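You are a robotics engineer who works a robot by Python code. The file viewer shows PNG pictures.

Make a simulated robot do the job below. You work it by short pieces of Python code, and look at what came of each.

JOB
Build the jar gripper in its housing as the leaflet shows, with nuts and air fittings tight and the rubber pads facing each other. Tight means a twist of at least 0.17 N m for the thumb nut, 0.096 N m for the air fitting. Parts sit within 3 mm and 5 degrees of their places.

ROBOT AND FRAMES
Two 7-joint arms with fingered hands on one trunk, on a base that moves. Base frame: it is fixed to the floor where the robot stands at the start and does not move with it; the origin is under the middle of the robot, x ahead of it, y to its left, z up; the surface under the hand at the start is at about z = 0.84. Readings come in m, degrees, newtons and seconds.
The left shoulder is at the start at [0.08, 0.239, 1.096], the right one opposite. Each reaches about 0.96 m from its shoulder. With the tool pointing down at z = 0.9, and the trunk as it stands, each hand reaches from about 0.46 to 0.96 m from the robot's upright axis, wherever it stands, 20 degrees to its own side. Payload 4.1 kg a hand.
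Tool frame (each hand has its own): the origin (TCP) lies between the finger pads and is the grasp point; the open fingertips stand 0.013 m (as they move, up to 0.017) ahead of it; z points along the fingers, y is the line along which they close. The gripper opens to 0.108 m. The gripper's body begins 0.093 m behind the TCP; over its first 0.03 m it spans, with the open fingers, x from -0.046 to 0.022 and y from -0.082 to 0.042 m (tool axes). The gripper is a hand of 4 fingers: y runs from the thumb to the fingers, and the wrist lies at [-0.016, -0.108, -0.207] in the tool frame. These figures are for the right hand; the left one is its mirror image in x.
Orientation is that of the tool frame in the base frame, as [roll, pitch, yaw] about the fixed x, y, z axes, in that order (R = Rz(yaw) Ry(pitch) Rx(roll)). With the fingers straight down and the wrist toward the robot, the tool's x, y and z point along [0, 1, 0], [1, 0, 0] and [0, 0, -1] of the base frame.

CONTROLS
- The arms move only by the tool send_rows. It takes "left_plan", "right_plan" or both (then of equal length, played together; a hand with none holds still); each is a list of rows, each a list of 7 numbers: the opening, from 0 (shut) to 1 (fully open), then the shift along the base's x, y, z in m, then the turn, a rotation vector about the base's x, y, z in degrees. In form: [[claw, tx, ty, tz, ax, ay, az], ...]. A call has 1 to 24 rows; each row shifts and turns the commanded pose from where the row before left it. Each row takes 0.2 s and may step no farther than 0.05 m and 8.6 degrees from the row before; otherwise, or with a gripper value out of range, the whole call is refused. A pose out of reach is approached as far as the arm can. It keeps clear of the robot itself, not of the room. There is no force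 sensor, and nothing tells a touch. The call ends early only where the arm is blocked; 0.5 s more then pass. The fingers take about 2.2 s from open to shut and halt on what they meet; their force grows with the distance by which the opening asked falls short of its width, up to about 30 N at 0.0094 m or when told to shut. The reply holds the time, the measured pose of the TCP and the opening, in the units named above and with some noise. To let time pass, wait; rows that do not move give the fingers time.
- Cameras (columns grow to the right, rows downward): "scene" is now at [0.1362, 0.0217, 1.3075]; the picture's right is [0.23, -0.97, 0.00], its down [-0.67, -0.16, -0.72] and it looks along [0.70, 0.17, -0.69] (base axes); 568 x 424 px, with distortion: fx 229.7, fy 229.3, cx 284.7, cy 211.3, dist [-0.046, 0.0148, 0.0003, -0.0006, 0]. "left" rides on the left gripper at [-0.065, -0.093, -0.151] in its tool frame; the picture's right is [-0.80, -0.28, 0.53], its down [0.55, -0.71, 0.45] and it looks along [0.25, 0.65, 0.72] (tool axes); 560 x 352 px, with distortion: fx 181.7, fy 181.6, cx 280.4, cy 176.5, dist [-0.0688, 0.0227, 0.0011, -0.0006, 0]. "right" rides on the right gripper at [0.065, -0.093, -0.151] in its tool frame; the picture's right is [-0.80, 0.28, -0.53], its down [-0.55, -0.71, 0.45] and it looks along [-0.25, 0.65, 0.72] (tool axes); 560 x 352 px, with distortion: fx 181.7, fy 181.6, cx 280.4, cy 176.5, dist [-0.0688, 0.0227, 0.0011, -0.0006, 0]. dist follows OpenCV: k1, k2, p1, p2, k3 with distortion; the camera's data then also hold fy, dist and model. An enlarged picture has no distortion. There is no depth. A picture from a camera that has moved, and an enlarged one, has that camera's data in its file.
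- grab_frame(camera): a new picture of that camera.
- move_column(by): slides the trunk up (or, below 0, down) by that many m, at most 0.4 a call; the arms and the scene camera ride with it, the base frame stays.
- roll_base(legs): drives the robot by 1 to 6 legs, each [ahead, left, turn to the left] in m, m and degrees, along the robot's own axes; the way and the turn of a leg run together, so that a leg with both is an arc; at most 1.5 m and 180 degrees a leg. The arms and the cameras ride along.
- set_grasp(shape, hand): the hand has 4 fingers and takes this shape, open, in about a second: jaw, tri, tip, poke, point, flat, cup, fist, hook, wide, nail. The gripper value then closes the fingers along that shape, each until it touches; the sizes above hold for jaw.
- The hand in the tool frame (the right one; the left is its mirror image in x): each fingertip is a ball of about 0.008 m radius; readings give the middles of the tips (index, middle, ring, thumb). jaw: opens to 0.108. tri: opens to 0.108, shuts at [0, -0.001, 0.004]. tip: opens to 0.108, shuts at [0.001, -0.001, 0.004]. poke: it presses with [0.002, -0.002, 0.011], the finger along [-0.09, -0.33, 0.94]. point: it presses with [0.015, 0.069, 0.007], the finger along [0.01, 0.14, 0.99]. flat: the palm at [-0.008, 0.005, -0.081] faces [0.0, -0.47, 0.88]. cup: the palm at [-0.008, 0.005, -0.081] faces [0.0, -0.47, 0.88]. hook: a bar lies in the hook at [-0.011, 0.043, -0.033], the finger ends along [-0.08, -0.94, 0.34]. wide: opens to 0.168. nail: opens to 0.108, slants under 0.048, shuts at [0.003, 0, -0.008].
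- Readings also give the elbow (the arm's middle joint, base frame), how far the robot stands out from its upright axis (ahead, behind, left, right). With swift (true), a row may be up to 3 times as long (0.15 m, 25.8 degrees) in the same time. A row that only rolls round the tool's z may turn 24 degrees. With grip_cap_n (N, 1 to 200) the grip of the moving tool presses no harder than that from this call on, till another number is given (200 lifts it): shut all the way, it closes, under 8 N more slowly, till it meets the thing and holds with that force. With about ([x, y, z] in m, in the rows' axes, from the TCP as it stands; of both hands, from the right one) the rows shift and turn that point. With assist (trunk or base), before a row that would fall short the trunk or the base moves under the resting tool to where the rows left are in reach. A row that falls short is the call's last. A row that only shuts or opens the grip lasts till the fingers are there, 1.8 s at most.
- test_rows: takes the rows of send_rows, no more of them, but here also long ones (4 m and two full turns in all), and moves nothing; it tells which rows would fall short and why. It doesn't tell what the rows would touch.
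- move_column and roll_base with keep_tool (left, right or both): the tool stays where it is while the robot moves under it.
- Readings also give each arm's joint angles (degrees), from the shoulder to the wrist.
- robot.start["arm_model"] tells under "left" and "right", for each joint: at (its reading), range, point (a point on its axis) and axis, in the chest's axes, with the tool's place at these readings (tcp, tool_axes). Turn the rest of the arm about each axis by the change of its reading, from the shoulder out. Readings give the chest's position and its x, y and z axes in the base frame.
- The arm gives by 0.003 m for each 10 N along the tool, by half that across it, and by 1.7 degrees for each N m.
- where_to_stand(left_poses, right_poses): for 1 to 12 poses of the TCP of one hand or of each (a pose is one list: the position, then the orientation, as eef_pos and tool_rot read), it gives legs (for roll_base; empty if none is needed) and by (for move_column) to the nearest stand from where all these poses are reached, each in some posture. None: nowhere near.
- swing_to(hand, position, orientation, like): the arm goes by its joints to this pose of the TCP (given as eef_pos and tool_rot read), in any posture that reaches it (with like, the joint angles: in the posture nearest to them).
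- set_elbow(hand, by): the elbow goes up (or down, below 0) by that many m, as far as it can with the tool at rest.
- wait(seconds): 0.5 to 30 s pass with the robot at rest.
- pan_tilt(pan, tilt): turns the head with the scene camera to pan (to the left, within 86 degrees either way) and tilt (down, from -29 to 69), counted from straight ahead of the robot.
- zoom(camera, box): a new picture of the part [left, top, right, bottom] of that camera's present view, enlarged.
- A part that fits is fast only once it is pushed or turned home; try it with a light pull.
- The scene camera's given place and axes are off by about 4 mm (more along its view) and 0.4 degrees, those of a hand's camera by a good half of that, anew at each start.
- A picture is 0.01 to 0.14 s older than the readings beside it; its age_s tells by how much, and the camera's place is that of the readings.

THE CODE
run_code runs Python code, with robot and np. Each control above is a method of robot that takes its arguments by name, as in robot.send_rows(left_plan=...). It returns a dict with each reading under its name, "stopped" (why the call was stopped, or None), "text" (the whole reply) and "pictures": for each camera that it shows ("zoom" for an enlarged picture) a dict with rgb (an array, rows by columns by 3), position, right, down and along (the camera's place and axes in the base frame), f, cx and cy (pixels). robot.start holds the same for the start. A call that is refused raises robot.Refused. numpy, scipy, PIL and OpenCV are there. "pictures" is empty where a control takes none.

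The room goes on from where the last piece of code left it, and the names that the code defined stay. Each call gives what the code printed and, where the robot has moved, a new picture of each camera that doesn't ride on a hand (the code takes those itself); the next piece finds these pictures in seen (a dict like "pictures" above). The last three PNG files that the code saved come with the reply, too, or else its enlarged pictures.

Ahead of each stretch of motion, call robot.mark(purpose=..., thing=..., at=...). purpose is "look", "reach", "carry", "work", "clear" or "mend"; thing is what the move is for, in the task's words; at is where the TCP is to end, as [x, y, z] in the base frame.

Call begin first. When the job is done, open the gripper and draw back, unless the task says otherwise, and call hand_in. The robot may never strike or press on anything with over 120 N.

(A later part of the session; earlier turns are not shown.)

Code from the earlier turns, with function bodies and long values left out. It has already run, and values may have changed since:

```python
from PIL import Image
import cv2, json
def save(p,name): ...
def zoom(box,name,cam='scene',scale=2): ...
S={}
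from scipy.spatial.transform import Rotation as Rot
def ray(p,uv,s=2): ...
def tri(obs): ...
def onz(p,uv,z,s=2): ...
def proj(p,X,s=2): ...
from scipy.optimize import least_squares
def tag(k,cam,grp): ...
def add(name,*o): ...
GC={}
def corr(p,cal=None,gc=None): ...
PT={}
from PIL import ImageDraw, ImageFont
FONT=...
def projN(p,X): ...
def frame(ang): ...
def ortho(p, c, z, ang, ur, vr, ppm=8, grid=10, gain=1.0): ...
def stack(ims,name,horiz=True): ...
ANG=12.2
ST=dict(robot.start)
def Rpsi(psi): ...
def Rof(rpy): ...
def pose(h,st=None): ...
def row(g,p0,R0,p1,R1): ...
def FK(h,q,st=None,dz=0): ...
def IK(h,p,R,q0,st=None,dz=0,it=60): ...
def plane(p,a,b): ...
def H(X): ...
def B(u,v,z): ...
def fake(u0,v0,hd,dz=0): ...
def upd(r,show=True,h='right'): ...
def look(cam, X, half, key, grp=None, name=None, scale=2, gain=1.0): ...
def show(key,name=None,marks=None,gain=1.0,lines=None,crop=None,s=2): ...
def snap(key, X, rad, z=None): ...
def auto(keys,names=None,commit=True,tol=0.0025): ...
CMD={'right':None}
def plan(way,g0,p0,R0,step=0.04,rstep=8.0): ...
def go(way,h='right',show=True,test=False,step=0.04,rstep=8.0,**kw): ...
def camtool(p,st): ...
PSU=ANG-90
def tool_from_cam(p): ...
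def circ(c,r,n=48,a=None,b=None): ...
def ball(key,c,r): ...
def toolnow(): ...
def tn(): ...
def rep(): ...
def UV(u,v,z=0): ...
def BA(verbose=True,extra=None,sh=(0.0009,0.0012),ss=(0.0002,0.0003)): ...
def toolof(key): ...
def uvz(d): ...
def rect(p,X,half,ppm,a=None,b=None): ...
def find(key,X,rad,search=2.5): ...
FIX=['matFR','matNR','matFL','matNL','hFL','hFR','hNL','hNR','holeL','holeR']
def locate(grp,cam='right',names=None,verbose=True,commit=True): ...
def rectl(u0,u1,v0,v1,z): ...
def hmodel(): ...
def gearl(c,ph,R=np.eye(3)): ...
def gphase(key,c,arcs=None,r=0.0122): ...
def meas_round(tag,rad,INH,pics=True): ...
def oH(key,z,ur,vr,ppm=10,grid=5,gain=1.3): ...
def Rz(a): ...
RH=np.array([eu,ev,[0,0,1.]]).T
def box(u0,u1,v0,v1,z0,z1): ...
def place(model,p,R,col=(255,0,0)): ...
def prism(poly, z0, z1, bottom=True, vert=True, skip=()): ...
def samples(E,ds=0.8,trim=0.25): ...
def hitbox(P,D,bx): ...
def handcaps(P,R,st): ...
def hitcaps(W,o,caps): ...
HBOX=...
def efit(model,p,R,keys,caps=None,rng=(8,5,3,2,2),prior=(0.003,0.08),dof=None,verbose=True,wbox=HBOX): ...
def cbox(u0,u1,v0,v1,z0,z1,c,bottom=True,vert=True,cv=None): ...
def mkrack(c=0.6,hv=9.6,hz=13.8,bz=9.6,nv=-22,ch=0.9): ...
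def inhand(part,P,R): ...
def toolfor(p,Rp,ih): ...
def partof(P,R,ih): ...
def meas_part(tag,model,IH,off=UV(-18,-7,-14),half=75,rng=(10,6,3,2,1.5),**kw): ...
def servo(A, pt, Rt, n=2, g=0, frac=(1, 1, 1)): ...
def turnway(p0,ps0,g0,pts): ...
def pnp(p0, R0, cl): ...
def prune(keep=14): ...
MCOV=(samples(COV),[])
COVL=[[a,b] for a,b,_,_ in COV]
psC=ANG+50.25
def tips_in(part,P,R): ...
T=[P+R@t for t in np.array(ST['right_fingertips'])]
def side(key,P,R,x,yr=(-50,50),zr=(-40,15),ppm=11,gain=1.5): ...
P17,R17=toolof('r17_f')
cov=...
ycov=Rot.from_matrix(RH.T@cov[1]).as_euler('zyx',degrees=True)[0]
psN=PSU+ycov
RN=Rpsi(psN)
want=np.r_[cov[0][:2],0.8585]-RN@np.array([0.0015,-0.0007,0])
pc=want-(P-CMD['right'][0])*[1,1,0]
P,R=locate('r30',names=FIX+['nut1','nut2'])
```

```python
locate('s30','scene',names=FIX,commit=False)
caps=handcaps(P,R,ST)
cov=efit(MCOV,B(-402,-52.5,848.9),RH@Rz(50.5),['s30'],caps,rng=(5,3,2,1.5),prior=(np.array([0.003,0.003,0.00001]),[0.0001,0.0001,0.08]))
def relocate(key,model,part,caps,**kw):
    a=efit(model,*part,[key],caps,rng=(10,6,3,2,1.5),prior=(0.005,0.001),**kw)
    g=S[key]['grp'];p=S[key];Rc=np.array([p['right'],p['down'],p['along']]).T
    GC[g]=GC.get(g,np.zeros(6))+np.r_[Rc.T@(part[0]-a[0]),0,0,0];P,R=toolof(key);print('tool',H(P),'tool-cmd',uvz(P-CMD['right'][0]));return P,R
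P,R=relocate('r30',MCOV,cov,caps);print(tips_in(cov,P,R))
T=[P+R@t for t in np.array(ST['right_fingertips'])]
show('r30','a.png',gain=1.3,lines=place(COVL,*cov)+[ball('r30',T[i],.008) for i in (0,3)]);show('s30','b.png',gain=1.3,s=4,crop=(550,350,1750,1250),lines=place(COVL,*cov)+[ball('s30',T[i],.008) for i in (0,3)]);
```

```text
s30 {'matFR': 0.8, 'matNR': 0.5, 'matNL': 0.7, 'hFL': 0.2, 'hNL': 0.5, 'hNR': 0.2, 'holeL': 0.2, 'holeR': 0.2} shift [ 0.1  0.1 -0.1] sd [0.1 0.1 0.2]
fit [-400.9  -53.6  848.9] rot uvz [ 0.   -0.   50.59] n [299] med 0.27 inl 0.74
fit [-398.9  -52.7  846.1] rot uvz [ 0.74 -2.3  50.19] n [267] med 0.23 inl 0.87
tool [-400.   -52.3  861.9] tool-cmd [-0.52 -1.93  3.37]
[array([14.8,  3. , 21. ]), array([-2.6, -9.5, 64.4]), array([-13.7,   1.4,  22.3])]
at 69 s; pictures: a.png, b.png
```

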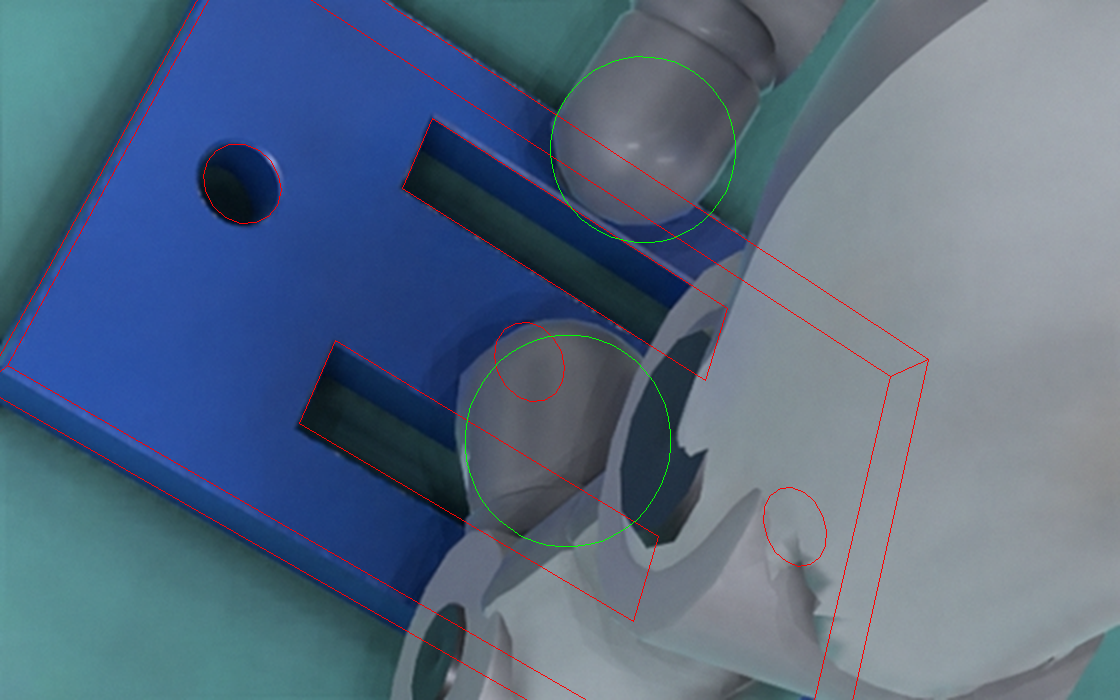

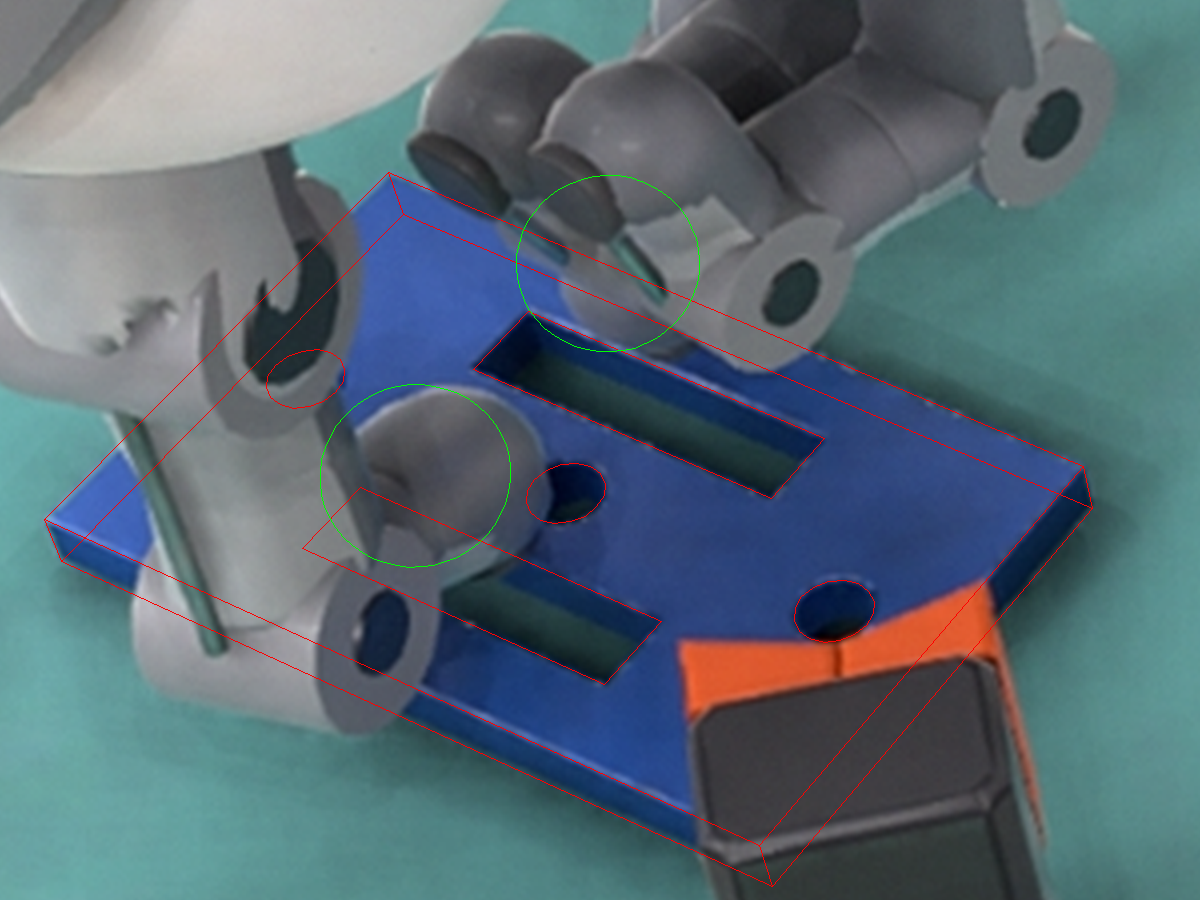

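```python
_ls=least_squares
def efit(model,p,R,keys,caps=None,rng=(8,5,3,2,2),prior=(0.003,0.08),verbose=True,wbox=HBOX):
    (Pm,Tm,N1,N2),boxes=model;p0,R0=np.array(p),np.array(R);x=np.zeros(6)
    def cur(x):return p0+x[:3],Rot.from_rotvec(x[3:]).as_matrix()@R0
    Q={k:corr(S[k]) for k in keys};IM={k:cv2.GaussianBlur(S[k]['rgb'].astype(np.float32),(0,0),0.7) for k in keys}
    for rg in rng:
        p,R=cur(x);obs=[]
        for k in keys:
            q=Q[k];W=p+Pm@R.T/1000;D=q['position']-W;D/=np.linalg.norm(D,axis=1)[:,None];Dl=D@R
            vis=((Dl*N1).sum(1)>0.08)|((Dl*N2).sum(1)>0.08)
            for b in boxes:vis&=~hitbox(Pm,Dl,b)
            Wh=(W-np.r_[PT['pin'][:2],0])@RH*1000
            for b in wbox:vis&=~hitbox(Wh,D@RH,b)
            if caps:vis&=~hitcaps(W,q['position'],caps)
            m=projN(q,W);t=projN(q,W+Tm@R.T*1e-4)-m;t/=np.linalg.norm(t,axis=1)[:,None];n=np.stack([-t[:,1],t[:,0]],1)
            h,w=IM[k].shape[:2];vis&=(m[:,0]>rg+2)&(m[:,1]>rg+2)&(m[:,0]<w-rg-3)&(m[:,1]<h-rg-3)
            i=np.where(vis)[0]
            if not len(i):continue
            s=np.arange(-rg-0.5,rg+0.51,0.25);pts=(m[i,None]+s[None,:,None]*n[i,None]).astype(np.float32)
            pr=cv2.remap(IM[k],pts[...,0],pts[...,1],cv2.INTER_CUBIC)
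            g=np.linalg.norm(pr[:,4:]-pr[:,:-4],axis=2);sc=s[2:-2]
            gw=np.sqrt(g)*np.exp(-0.5*(sc/(0.8*rg))**2)
            gw[:,1:-1]*=(g[:,1:-1]>=g[:,2:])&(g[:,1:-1]>=g[:,:-2]);gw[:,[0,-1]]=0
            j=gw.argmax(1);ar=np.arange(len(i));ok=(g[ar,j]>6)&(gw[ar,j]>0)
            obs.append((k,i[ok],(m[i]+sc[j][:,None]*n[i])[ok],n[i][ok]))
        c=max(1,rg/2)
        def raw(x):
            p,R=cur(x);return np.concatenate([((projN(Q[k],p+Pm[i]@R.T/1000)-u)*n).sum(1)/0.5 for k,i,u,n in obs])
        def res(x):
            r=raw(x);r=np.sign(r)*c*np.sqrt(np.log1p((r/c)**2))
            return np.concatenate([r,x[:3]/prior[0]*4,x[3:]/np.array(prior[1])*4])
        s=_ls(res,x,x_scale=1e-3);x=s.x
    p,R=cur(x);e=raw(x)*0.5
    if verbose:print('fit',H(p),'rot uvz',Rot.from_matrix(RH.T@R).as_euler('zyx',degrees=True)[::-1].round(2),'n',[len(o[1]) for o in obs],'med',np.median(np.abs(e)).round(2),'inl',(np.abs(e)<0.7).mean().round(2))
    return p,R
locate('r30',names=FIX+['nut1','nut2'],commit=False)
def relocate(key,model,part,caps,**kw):
    a=efit(model,*part,[key],caps,rng=(10,6,3,2,1.5),prior=(0.0006,0.0005),**kw)
    g=S[key]['grp'];p=S[key];Rc=np.array([p['right'],p['down'],p['along']]).T
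    GC[g]=GC.get(g,np.zeros(6))+np.r_[Rc.T@(part[0]-a[0]),0,0,0];P,R=toolof(key);print('tool',H(P),'tool-cmd',uvz(P-CMD['right'][0]));return P,R
P,R=relocate('r30',MCOV,cov,caps);print(tips_in(cov,P,R))
T=[P+R@t for t in np.array(ST['right_fingertips'])]
show('r30','a.png',gain=1.3,lines=place(COVL,*cov)+[ball('r30',T[i],.008) for i in (0,3)]);show('s30','b.png',gain=1.3,s=4,crop=(550,350,1750,1250),lines=[ball('s30',T[i],.008) for i in (0,3)]);
```

```text
r30 {'matFL': 0.3, 'nut2': 0.3} shift [-0.9  0.5  0.9] sd [0.2 0.2 0.2]
   tool [-397.9  -51.4  859. ] tool-cmd [ 1.51 -1.04  0.54] eef-tool [-0.37  0.64 -0.54] rot [ 0.19 -0.15 -0.14]
fit [-400.7  -53.5  848.8] rot uvz [-0.   -0.   50.59] n [219] med 0.24 inl 0.88
tool [-398.1  -51.5  859.1] tool-cmd [ 1.34 -1.08  0.59]
[array([16.7,  2.1, 18.2]), array([ -0.7, -10.4,  61.6]), array([-11.8,   0.5,  19.5])]
at 69 s; pictures: a.png, b.png
```

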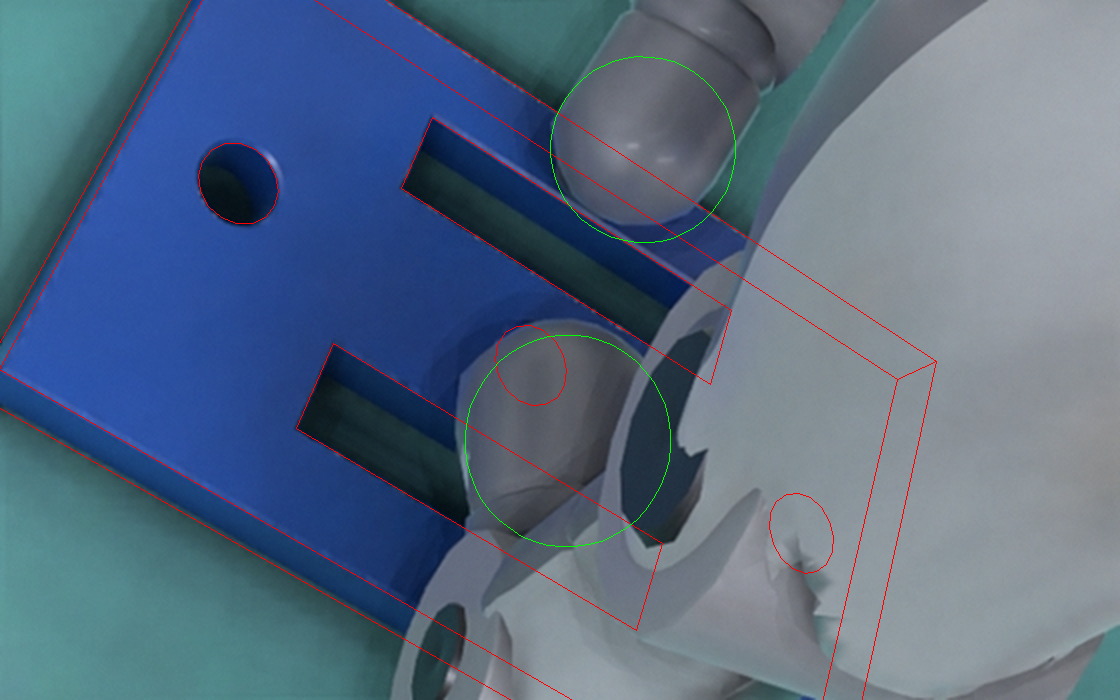

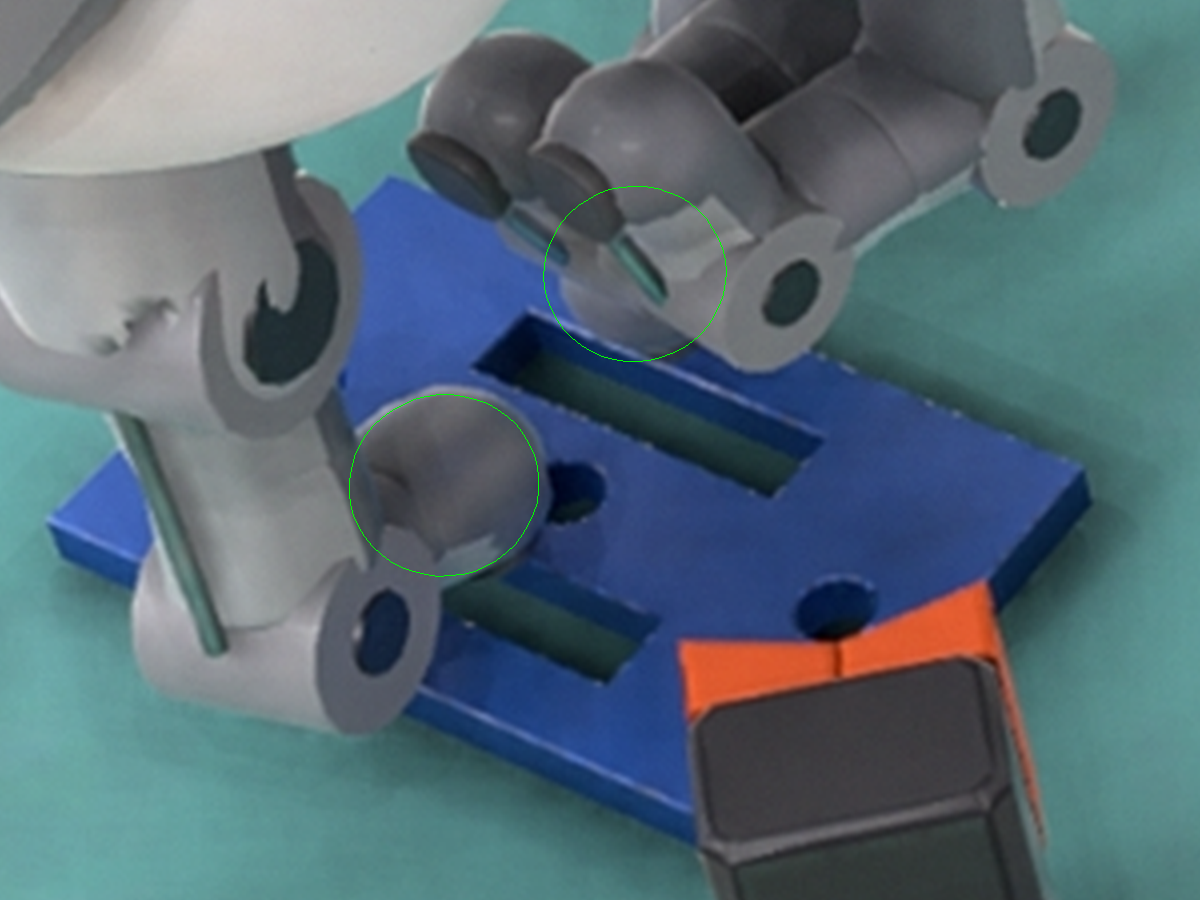

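```python
p,Rc,g=CMD['right']
p1=p+cov[1]@np.array([-0.0029,-0.0013,0])
go([(p1,Rc,g),(p1+UV(0,0,-6.3),Rc,g,2)],grip_cap_n=8)
P,R=locate('r31',names=FIX+['nut1','nut2'],commit=False);look('right',P,52,'r31');look('scene',P,40,'s31');look('left',P,46,'l31')
P,R=relocate('r31',MCOV,cov,handcaps(P,R,ST));print(tips_in(cov,P,R))
show('r31','a.png',gain=1.3);show('s31','b.png',gain=1.3,s=4,crop=(550,350,1750,1250));show('l31','c.png',gain=1.3);
```

```text
t 70.2 stop None H [-399.3  -54.9  856.4] rot [179.9, -0.2, 62.9] psi -27.1 w 0.0136 elbow [-166.7 -134.7 1231.2] q [109.5, 17.0, -99.1, 91.8, -98.9, 88.4, -44.9]
  tips [[2.9, 13.3, -8.0], [-9.4, -4.1, -51.5], [-26.9, -7.6, -60.5], [1.4, -15.2, -9.3]]
  cmd [-400.3  -53.5  852.2] meas-cmd [-1.2 -1.3  4.2]
r31 {'matFL': 0.1, 'nut2': 0.1} shift [-0.1  0.5 -0.2] sd [0.1 0.2 0.2]
   tool [-399.   -55.   854.8] tool-cmd [ 1.3  -1.53  2.64] eef-tool [-0.31  0.11  1.56] rot [ 0.18 -0.16 -0.17]
fit [-400.8  -53.5  848.8] rot uvz [ 0.   -0.   50.59] n [223] med 0.22 inl 0.91
tool [-399.1  -55.   854.9] tool-cmd [ 1.2  -1.57  2.71]
[array([13.3,  0.6, 14. ]), array([ -4.1, -11.9,  57.5]), array([-15.2,  -1. ,  15.3])]
at 70 s; pictures: scene, a.png, b.png, c.png
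```

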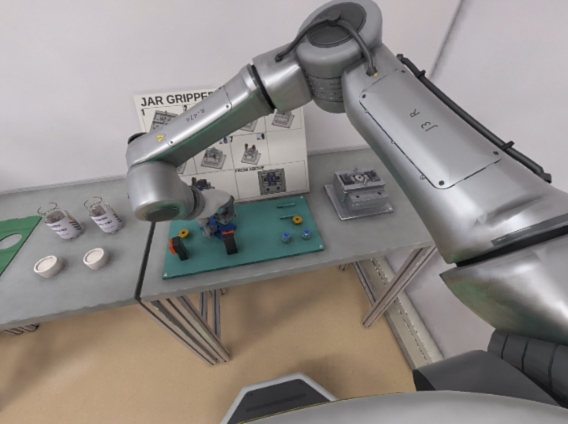

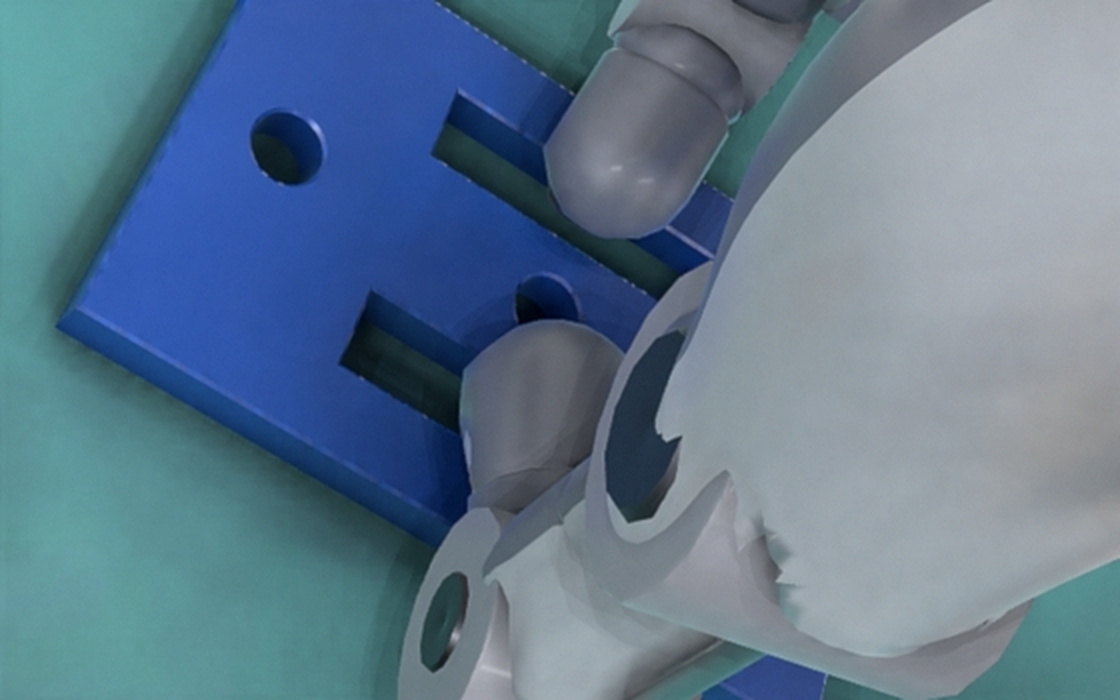

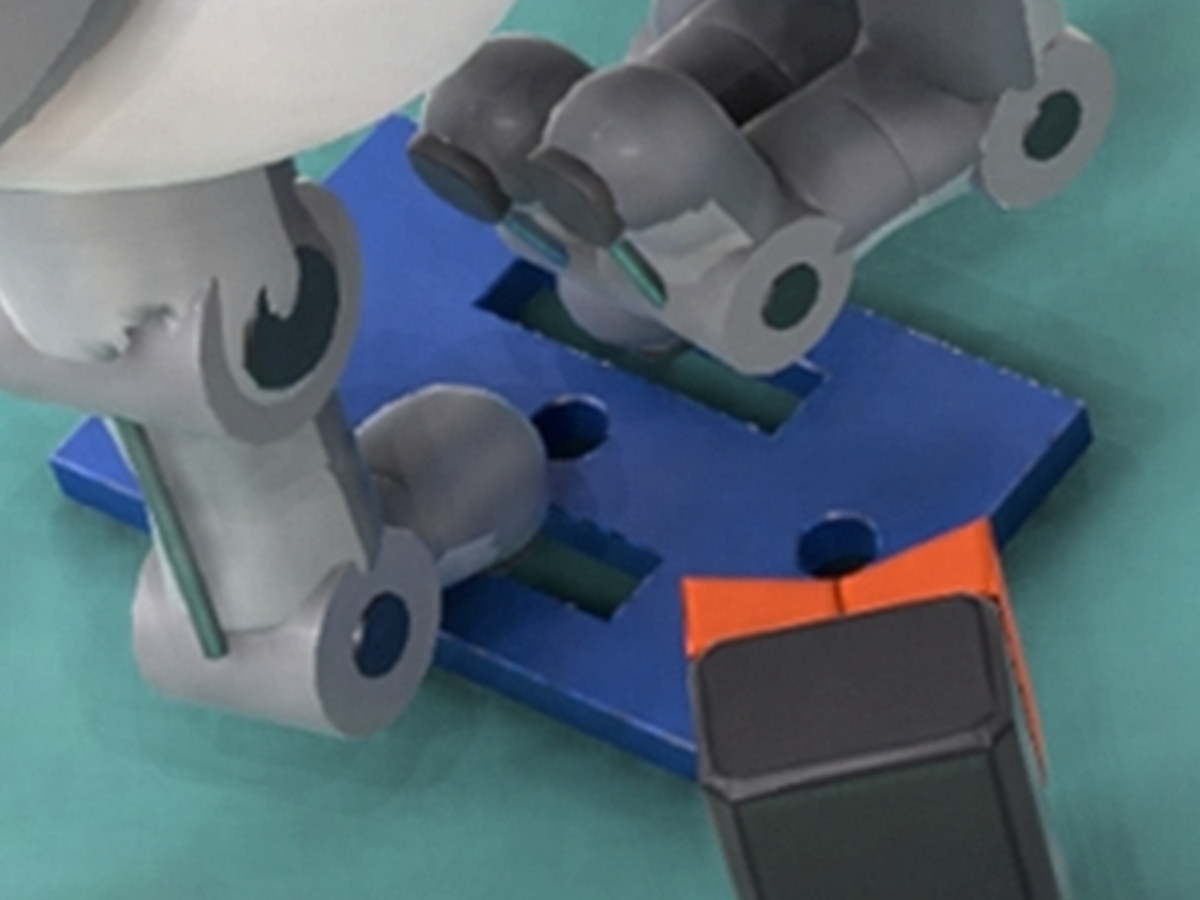

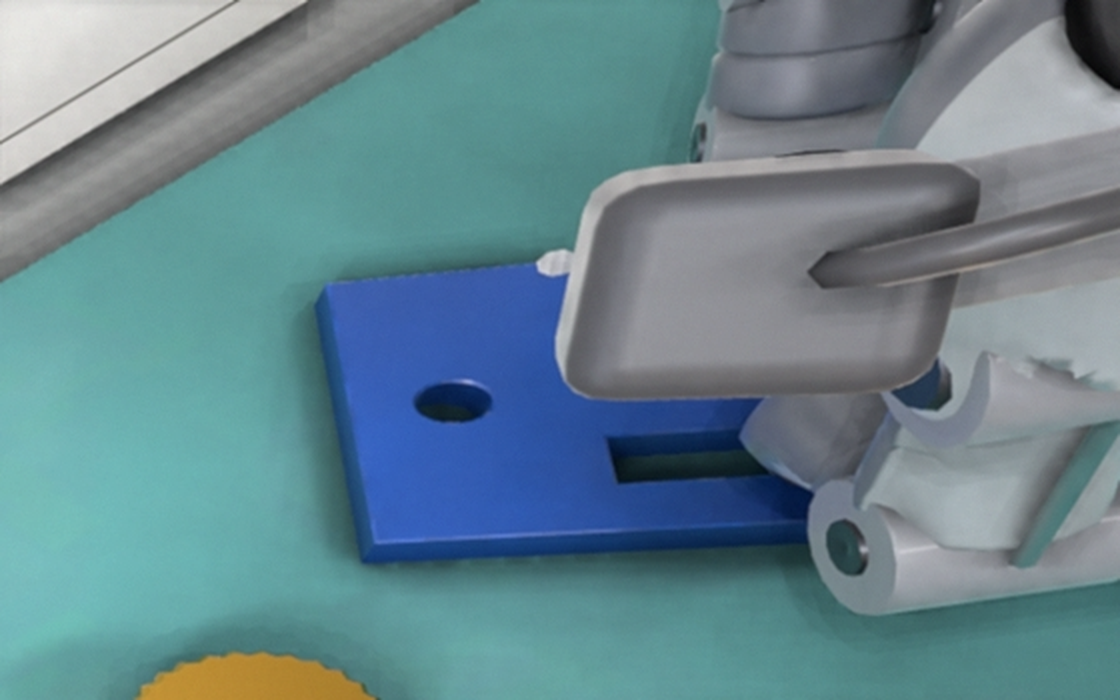

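```python
p,Rc,g=CMD['right']
go([(p,Rc,0)],grip_cap_n=8)
upd(robot.wait(seconds=0.5))
P,R=locate('r32',names=FIX+['nut1','nut2'],commit=False);look('right',P,52,'r32');look('scene',P,40,'s32')
A=efit(MCOV,*cov,['r32','s32'],handcaps(P,R,ST),rng=(8,5,3,2,1.5));print(tips_in(A,P,R))
show('r32','a.png',gain=1.3);show('s32','b.png',gain=1.3,s=4,crop=(550,350,1750,1250));
```

```text
t 70.9 stop None H [-399.7  -55.2  856.8] rot [179.9, -0.2, 63.0] psi -27.0 w 0.005 elbow [-167.6 -133.4 1228.1] q [109.6, 17.0, -99.0, 91.8, -99.0, 88.4, -44.9]
  tips [[2.4, 12.1, -7.1], [-9.4, -4.1, -51.5], [-26.9, -7.6, -60.5], [1.1, -9.2, -9.0]]
  cmd [-400.3  -53.5  852.2] meas-cmd [-1.6 -1.   4.6]
t 71.4 stop None H [-399.3  -54.8  856.5] rot [179.9, -0.2, 63.0] psi -27.0 w 0.0027 elbow [-164.  -132.6 1225.1] q [109.5, 17.0, -99.1, 91.8, -99.0, 88.4, -45.0]
  tips [[3.7, 7.9, -10.0], [-8.8, -3.5, -54.5], [-27.3, -7.2, -63.4], [2.8, -6.6, -10.3]]
r32 {'matFL': 0.3, 'nut2': 0.3} shift [ 0.   0.3 -0.4] sd [0.2 0.2 0.2]
   tool [-398.9  -55.   855.2] tool-cmd [ 1.36 -1.48  2.97] eef-tool [-0.35  0.16  1.33] rot [ 0.23 -0.17 -0.13]
fit [-402.4  -53.9  849.5] rot uvz [ 0.52  1.91 48.88] n [199, 209] med 0.39 inl 0.73
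[array([ 9. ,  1.1, 15.8]), array([ -2.6, -10.6,  60.4]), array([-5.4, -0.3, 15.9])]
at 71 s; pictures: scene, a.png, b.png
```

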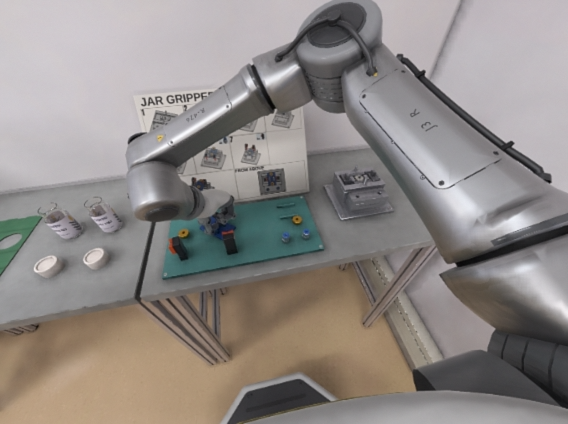

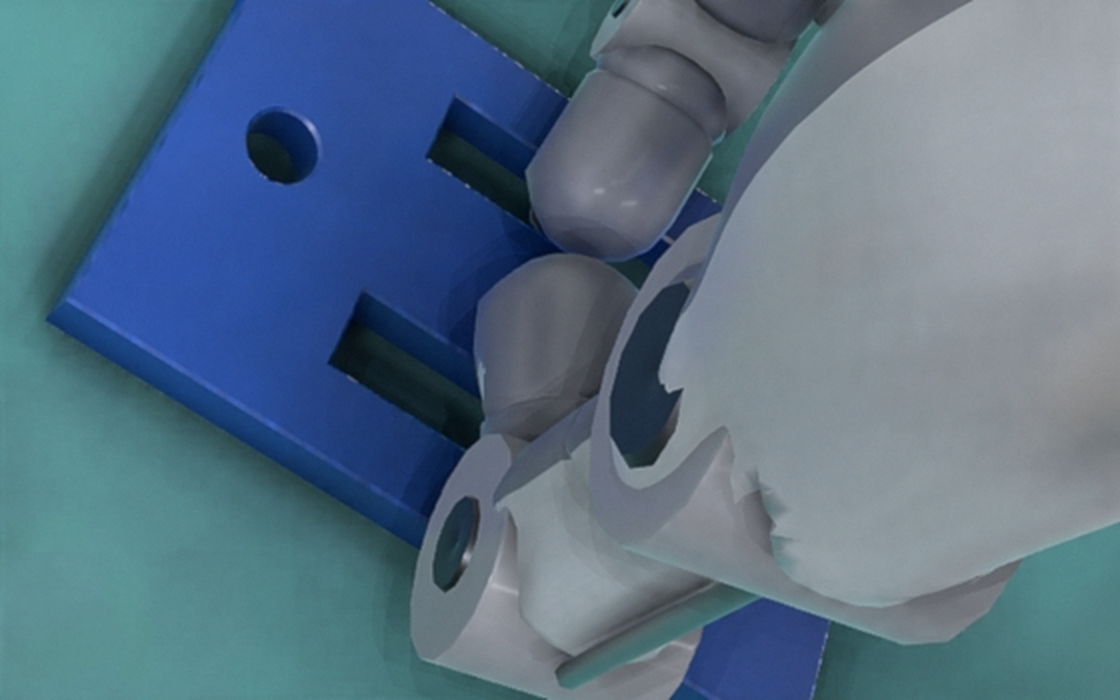

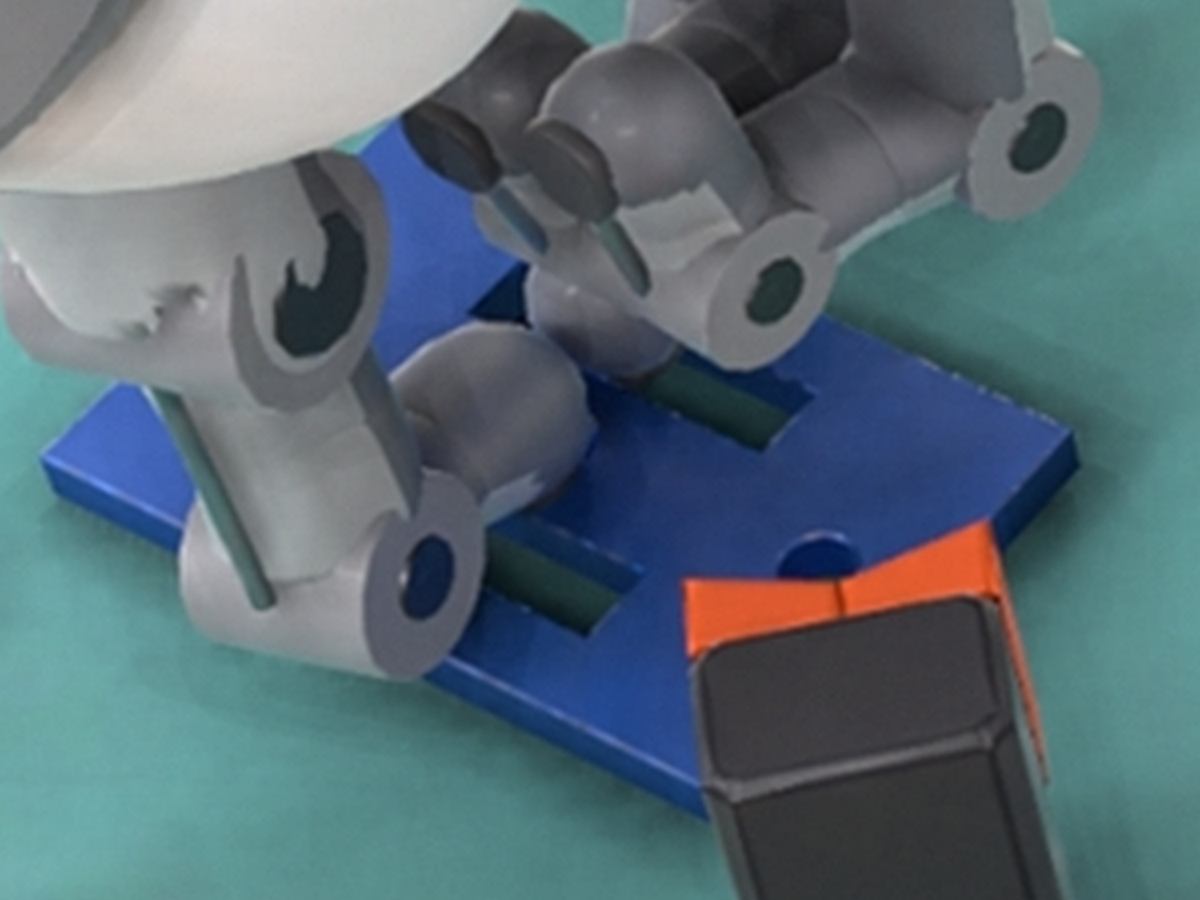

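```python
p,Rc,g=CMD['right']
go([(p+UV(0,0,3),Rc,0.06),(p+UV(0,0,22),Rc,0.1,2)],show=False)
upd(robot.set_grasp(shape='tri',hand='right'));CMD['right']=(*CMD['right'][:2],1.0)
P,R=locate('r33',names=FIX+['nut1','nut2'],commit=False);look('right',P+UV(0,0,-20),70,'r33');look('scene',P+UV(0,0,-20),40,'s33');locate('s33','scene',names=FIX,commit=False,verbose=False)
PLAN=(np.array([0.003,0.003,0.00001]),[0.0001,0.0001,0.08])
cov=efit(MCOV,B(-402,-54,848.9),RH@Rz(49),['s33','r33'],handcaps(P,R,ST),rng=(8,5,3,2,1.5),prior=PLAN)
show('r33','a.png',gain=1.3,lines=place(COVL,*cov));show('s33','b.png',gain=1.3,s=4,crop=(550,350,1750,1250),lines=place(COVL,*cov));
```

```text
t 73.4 stop None H [-398.7  -53.5  876.1] rot [179.9, -0.1, 63.0] psi -27.0 w 0.1026 elbow [-159.  -136.2 1244.9] q [111.0, 18.2, -97.9, 92.0, -97.6, 89.3, -46.4]
  tips [[7.9, 60.4, 3.7], [-9.5, 55.2, 4.9], [-27.3, -7.9, -59.7], [-6.4, -60.1, 2.1]]
r33 {'matFL': 0.6, 'nut2': 0.5} shift [-0.5 -0.   1.3] sd [0.2 0.2 0.2]
   tool [-399.2  -54.1  875. ] tool-cmd [ 1.06 -0.61  0.78] eef-tool [0.54 0.59 1.12] rot [ 0.12 -0.17 -0.15]
fit [-403.   -55.5  848.9] rot uvz [-0.   -0.   48.55] n [270, 205] med 0.47 inl 0.68
at 73 s; pictures: scene, a.png, b.png
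```

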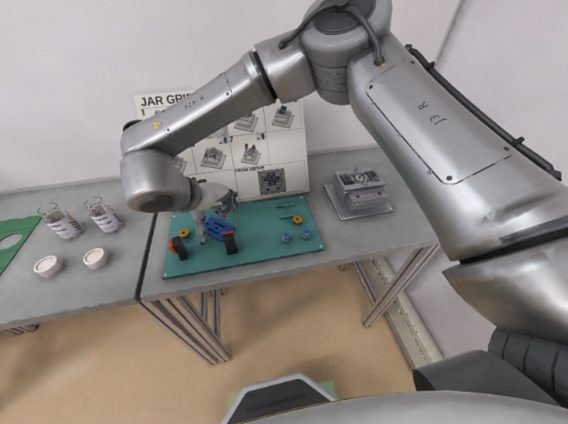

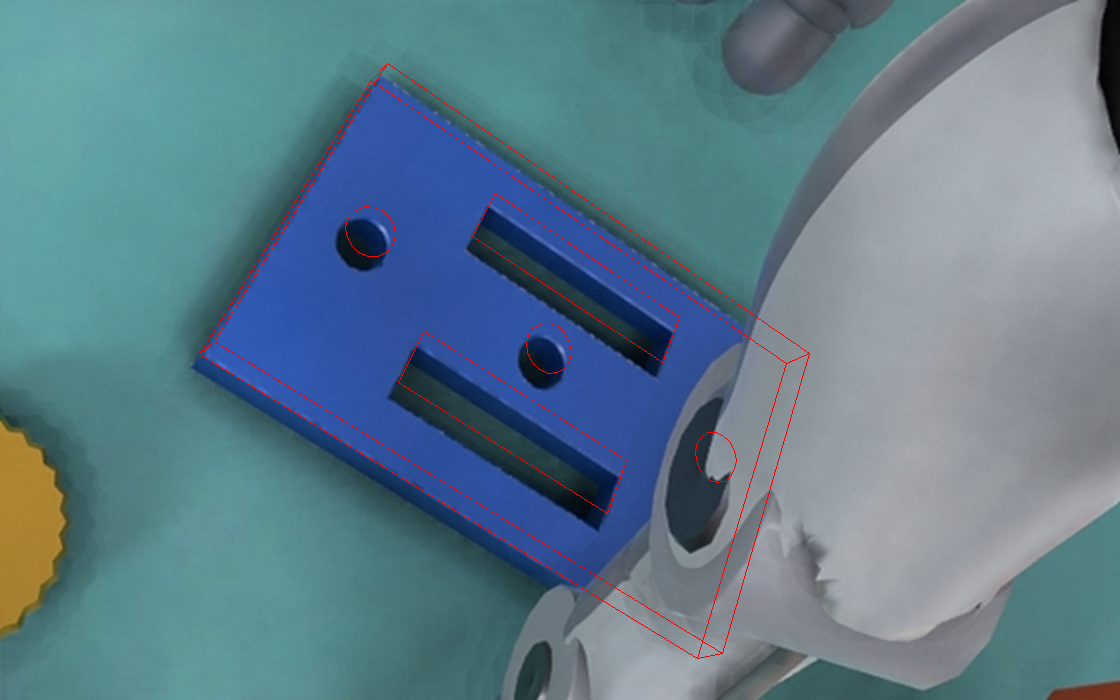

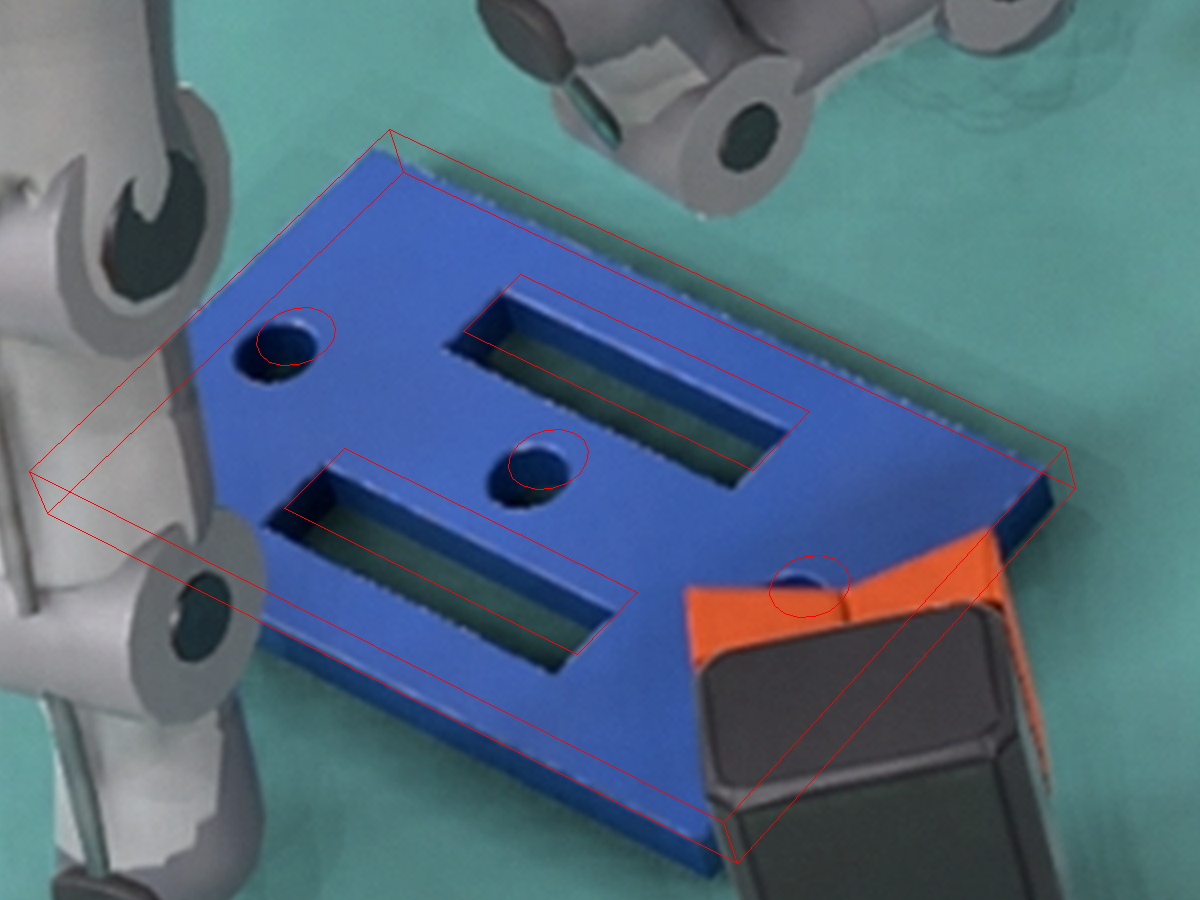

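```python
cov=efit(MCOV,B(-405,-57,848.9),RH@Rz(48.5),['s33','r33'],handcaps(P,R,ST),rng=(5,3,2,1.5),prior=PLAN)
ycov=Rot.from_matrix(RH.T@cov[1]).as_euler('zyx',degrees=True)[0]
psC=ANG+ycov;RC=Rpsi(psC)
RCt=Rot.from_rotvec(np.radians(0.3)*RC[:,0]).as_matrix()@RC
if RCt[2,1]>0:RCt=Rot.from_rotvec(np.radians(-0.3)*RC[:,0]).as_matrix()@RC
want=np.r_[cov[0][:2],0.8615]-RC@np.array([-0.0028,-0.001,0]);pc=want-UV(1.1,0,0)
go([(pc+UV(-5,18,16),Rpsi(psC-50),0.82),(pc+UV(0,2,13),RCt,0.82),(pc+UV(0,0,1.2),RCt,0.8,2)],rstep=8.4)
P,R=locate('r34',names=FIX+['nut1','nut2'],commit=False);look('right',P+UV(0,0,-10),85,'r34')
P,R=relocate('r34',MCOV,cov,handcaps(P,R,ST));print(tips_in(cov,P,R))
show('r34','a.png',gain=1.3,lines=place(COVL,*cov));
```

```text
fit [-404.9  -57.3  848.9] rot uvz [-0.   -0.   48.12] n [520, 497] med 0.25 inl 0.84
t 76.5 stop None H [-407.4  -59.4  862.9] rot [-179.6, 0.2, 150.2] psi 60.2 w 0.0886 elbow [ -27.8 -138.1 1240.7] q [105.6, 37.2, -99.9, 105.6, -108.4, 38.1, -123.8]
  tips [[8.6, 50.8, 3.3], [-9.0, 50.8, 3.8], [-27.3, -7.9, -59.7], [-6.8, -50.7, 3.2]]
  cmd [-408.6  -58.7  862.7] meas-cmd [-0.4 -1.3  0.2]
r34 {'matFL': 0.1, 'matNL': 0.6, 'nut2': 0.7} shift [-0.   0.   0.8] sd [0.2 0.2 0.2]
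   tool [-407.2  -59.7  863.9] tool-cmd [ 1.38 -0.97  1.21] eef-tool [-0.23  0.28 -1.01] rot [-0.13  0.   -0.12]
fit [-405.   -57.1  848.5] rot uvz [ 0.   -0.   48.12] n [512] med 0.27 inl 0.82
tool [-407.1  -59.8  864.3] tool-cmd [ 1.5  -1.11  1.57]
[array([-11.8,  50.8,  11.7]), array([ 5.8, 50.7, 11.2]), array([  3.3, -50.8,  12.5])]
at 77 s; pictures: scene, a.png
```

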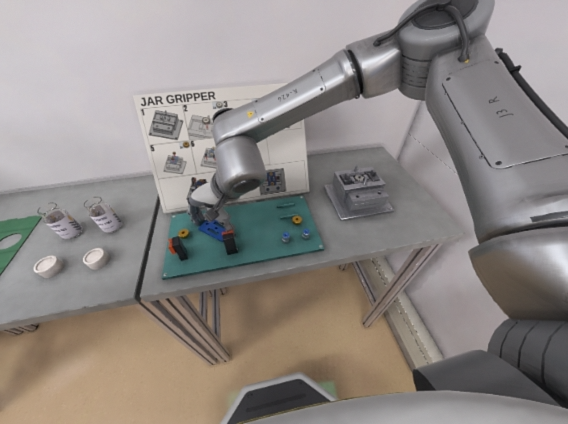

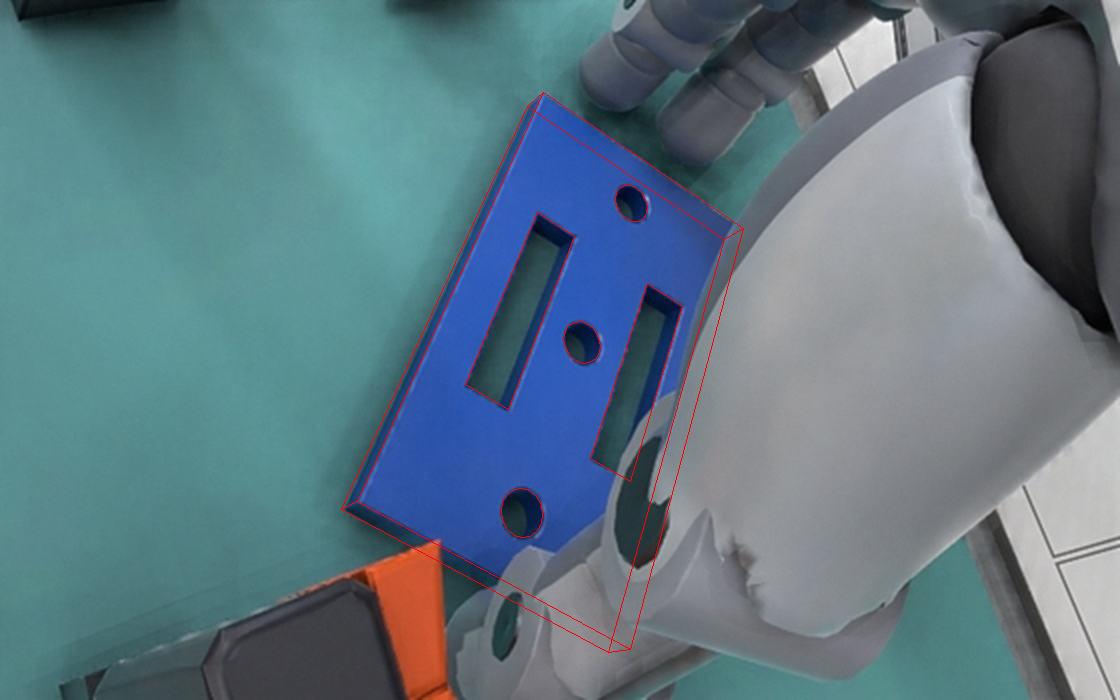

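```python
p,Rc,g=CMD['right'];p=p+UV(0,0,-2.3)
go([(p,Rc,0.8),(p,Rc,0.67),(p,Rc,0.67,3)],grip_cap_n=10)
NM=FIX+['nut1','nut2']
P,R=locate('r35',names=NM,commit=False);look('right',P+UV(0,0,-10),85,'r35');look('scene',P+UV(0,0,-5),45,'s35')
A=efit(MCOV,*cov,['r35','s35'],handcaps(P,R,ST),rng=(6,4,3,2,1.5));print(tips_in(A,P,R))
show('r35','a.png',gain=1.3,lines=place(COVL,*A));show('s35','b.png',gain=1.3,s=4,crop=(500,350,1800,1250));
```

```text
t 78.6 stop None H [-407.9  -59.4  863.2] rot [-179.6, 0.2, 150.2] psi 60.2 w 0.073 elbow [ -27.8 -138.1 1240.7] q [105.4, 37.1, -100.0, 105.4, -108.5, 38.1, -123.8]
  tips [[8.7, 43.6, 3.8], [-8.6, 43.8, 4.1], [-27.1, -6.1, -66.5], [-4.8, -45.0, 2.9]]
  cmd [-408.6  -58.7  860.4] meas-cmd [-0.5 -0.8  2.8]
r35 {'matFL': 0.3, 'matNL': 0.4, 'nut2': 0.5} shift [-0.5  1.   0.3] sd [0.2 0.2 0.2]
   tool [-407.4  -59.2  862.9] tool-cmd [ 1.23 -0.48  2.47] eef-tool [-0.59 -0.2   0.33] rot [-0.07 -0.08 -0.2 ]
fit [-404.9  -57.9  849.4] rot uvz [-0.58 -0.32 48.04] n [462, 402] med 0.27 inl 0.75
[array([-11.3,  44.5,   9.8]), array([ 6. , 44.6,  9.6]), array([  2. , -44.2,  10.3])]
at 79 s; pictures: scene, a.png, b.png
```

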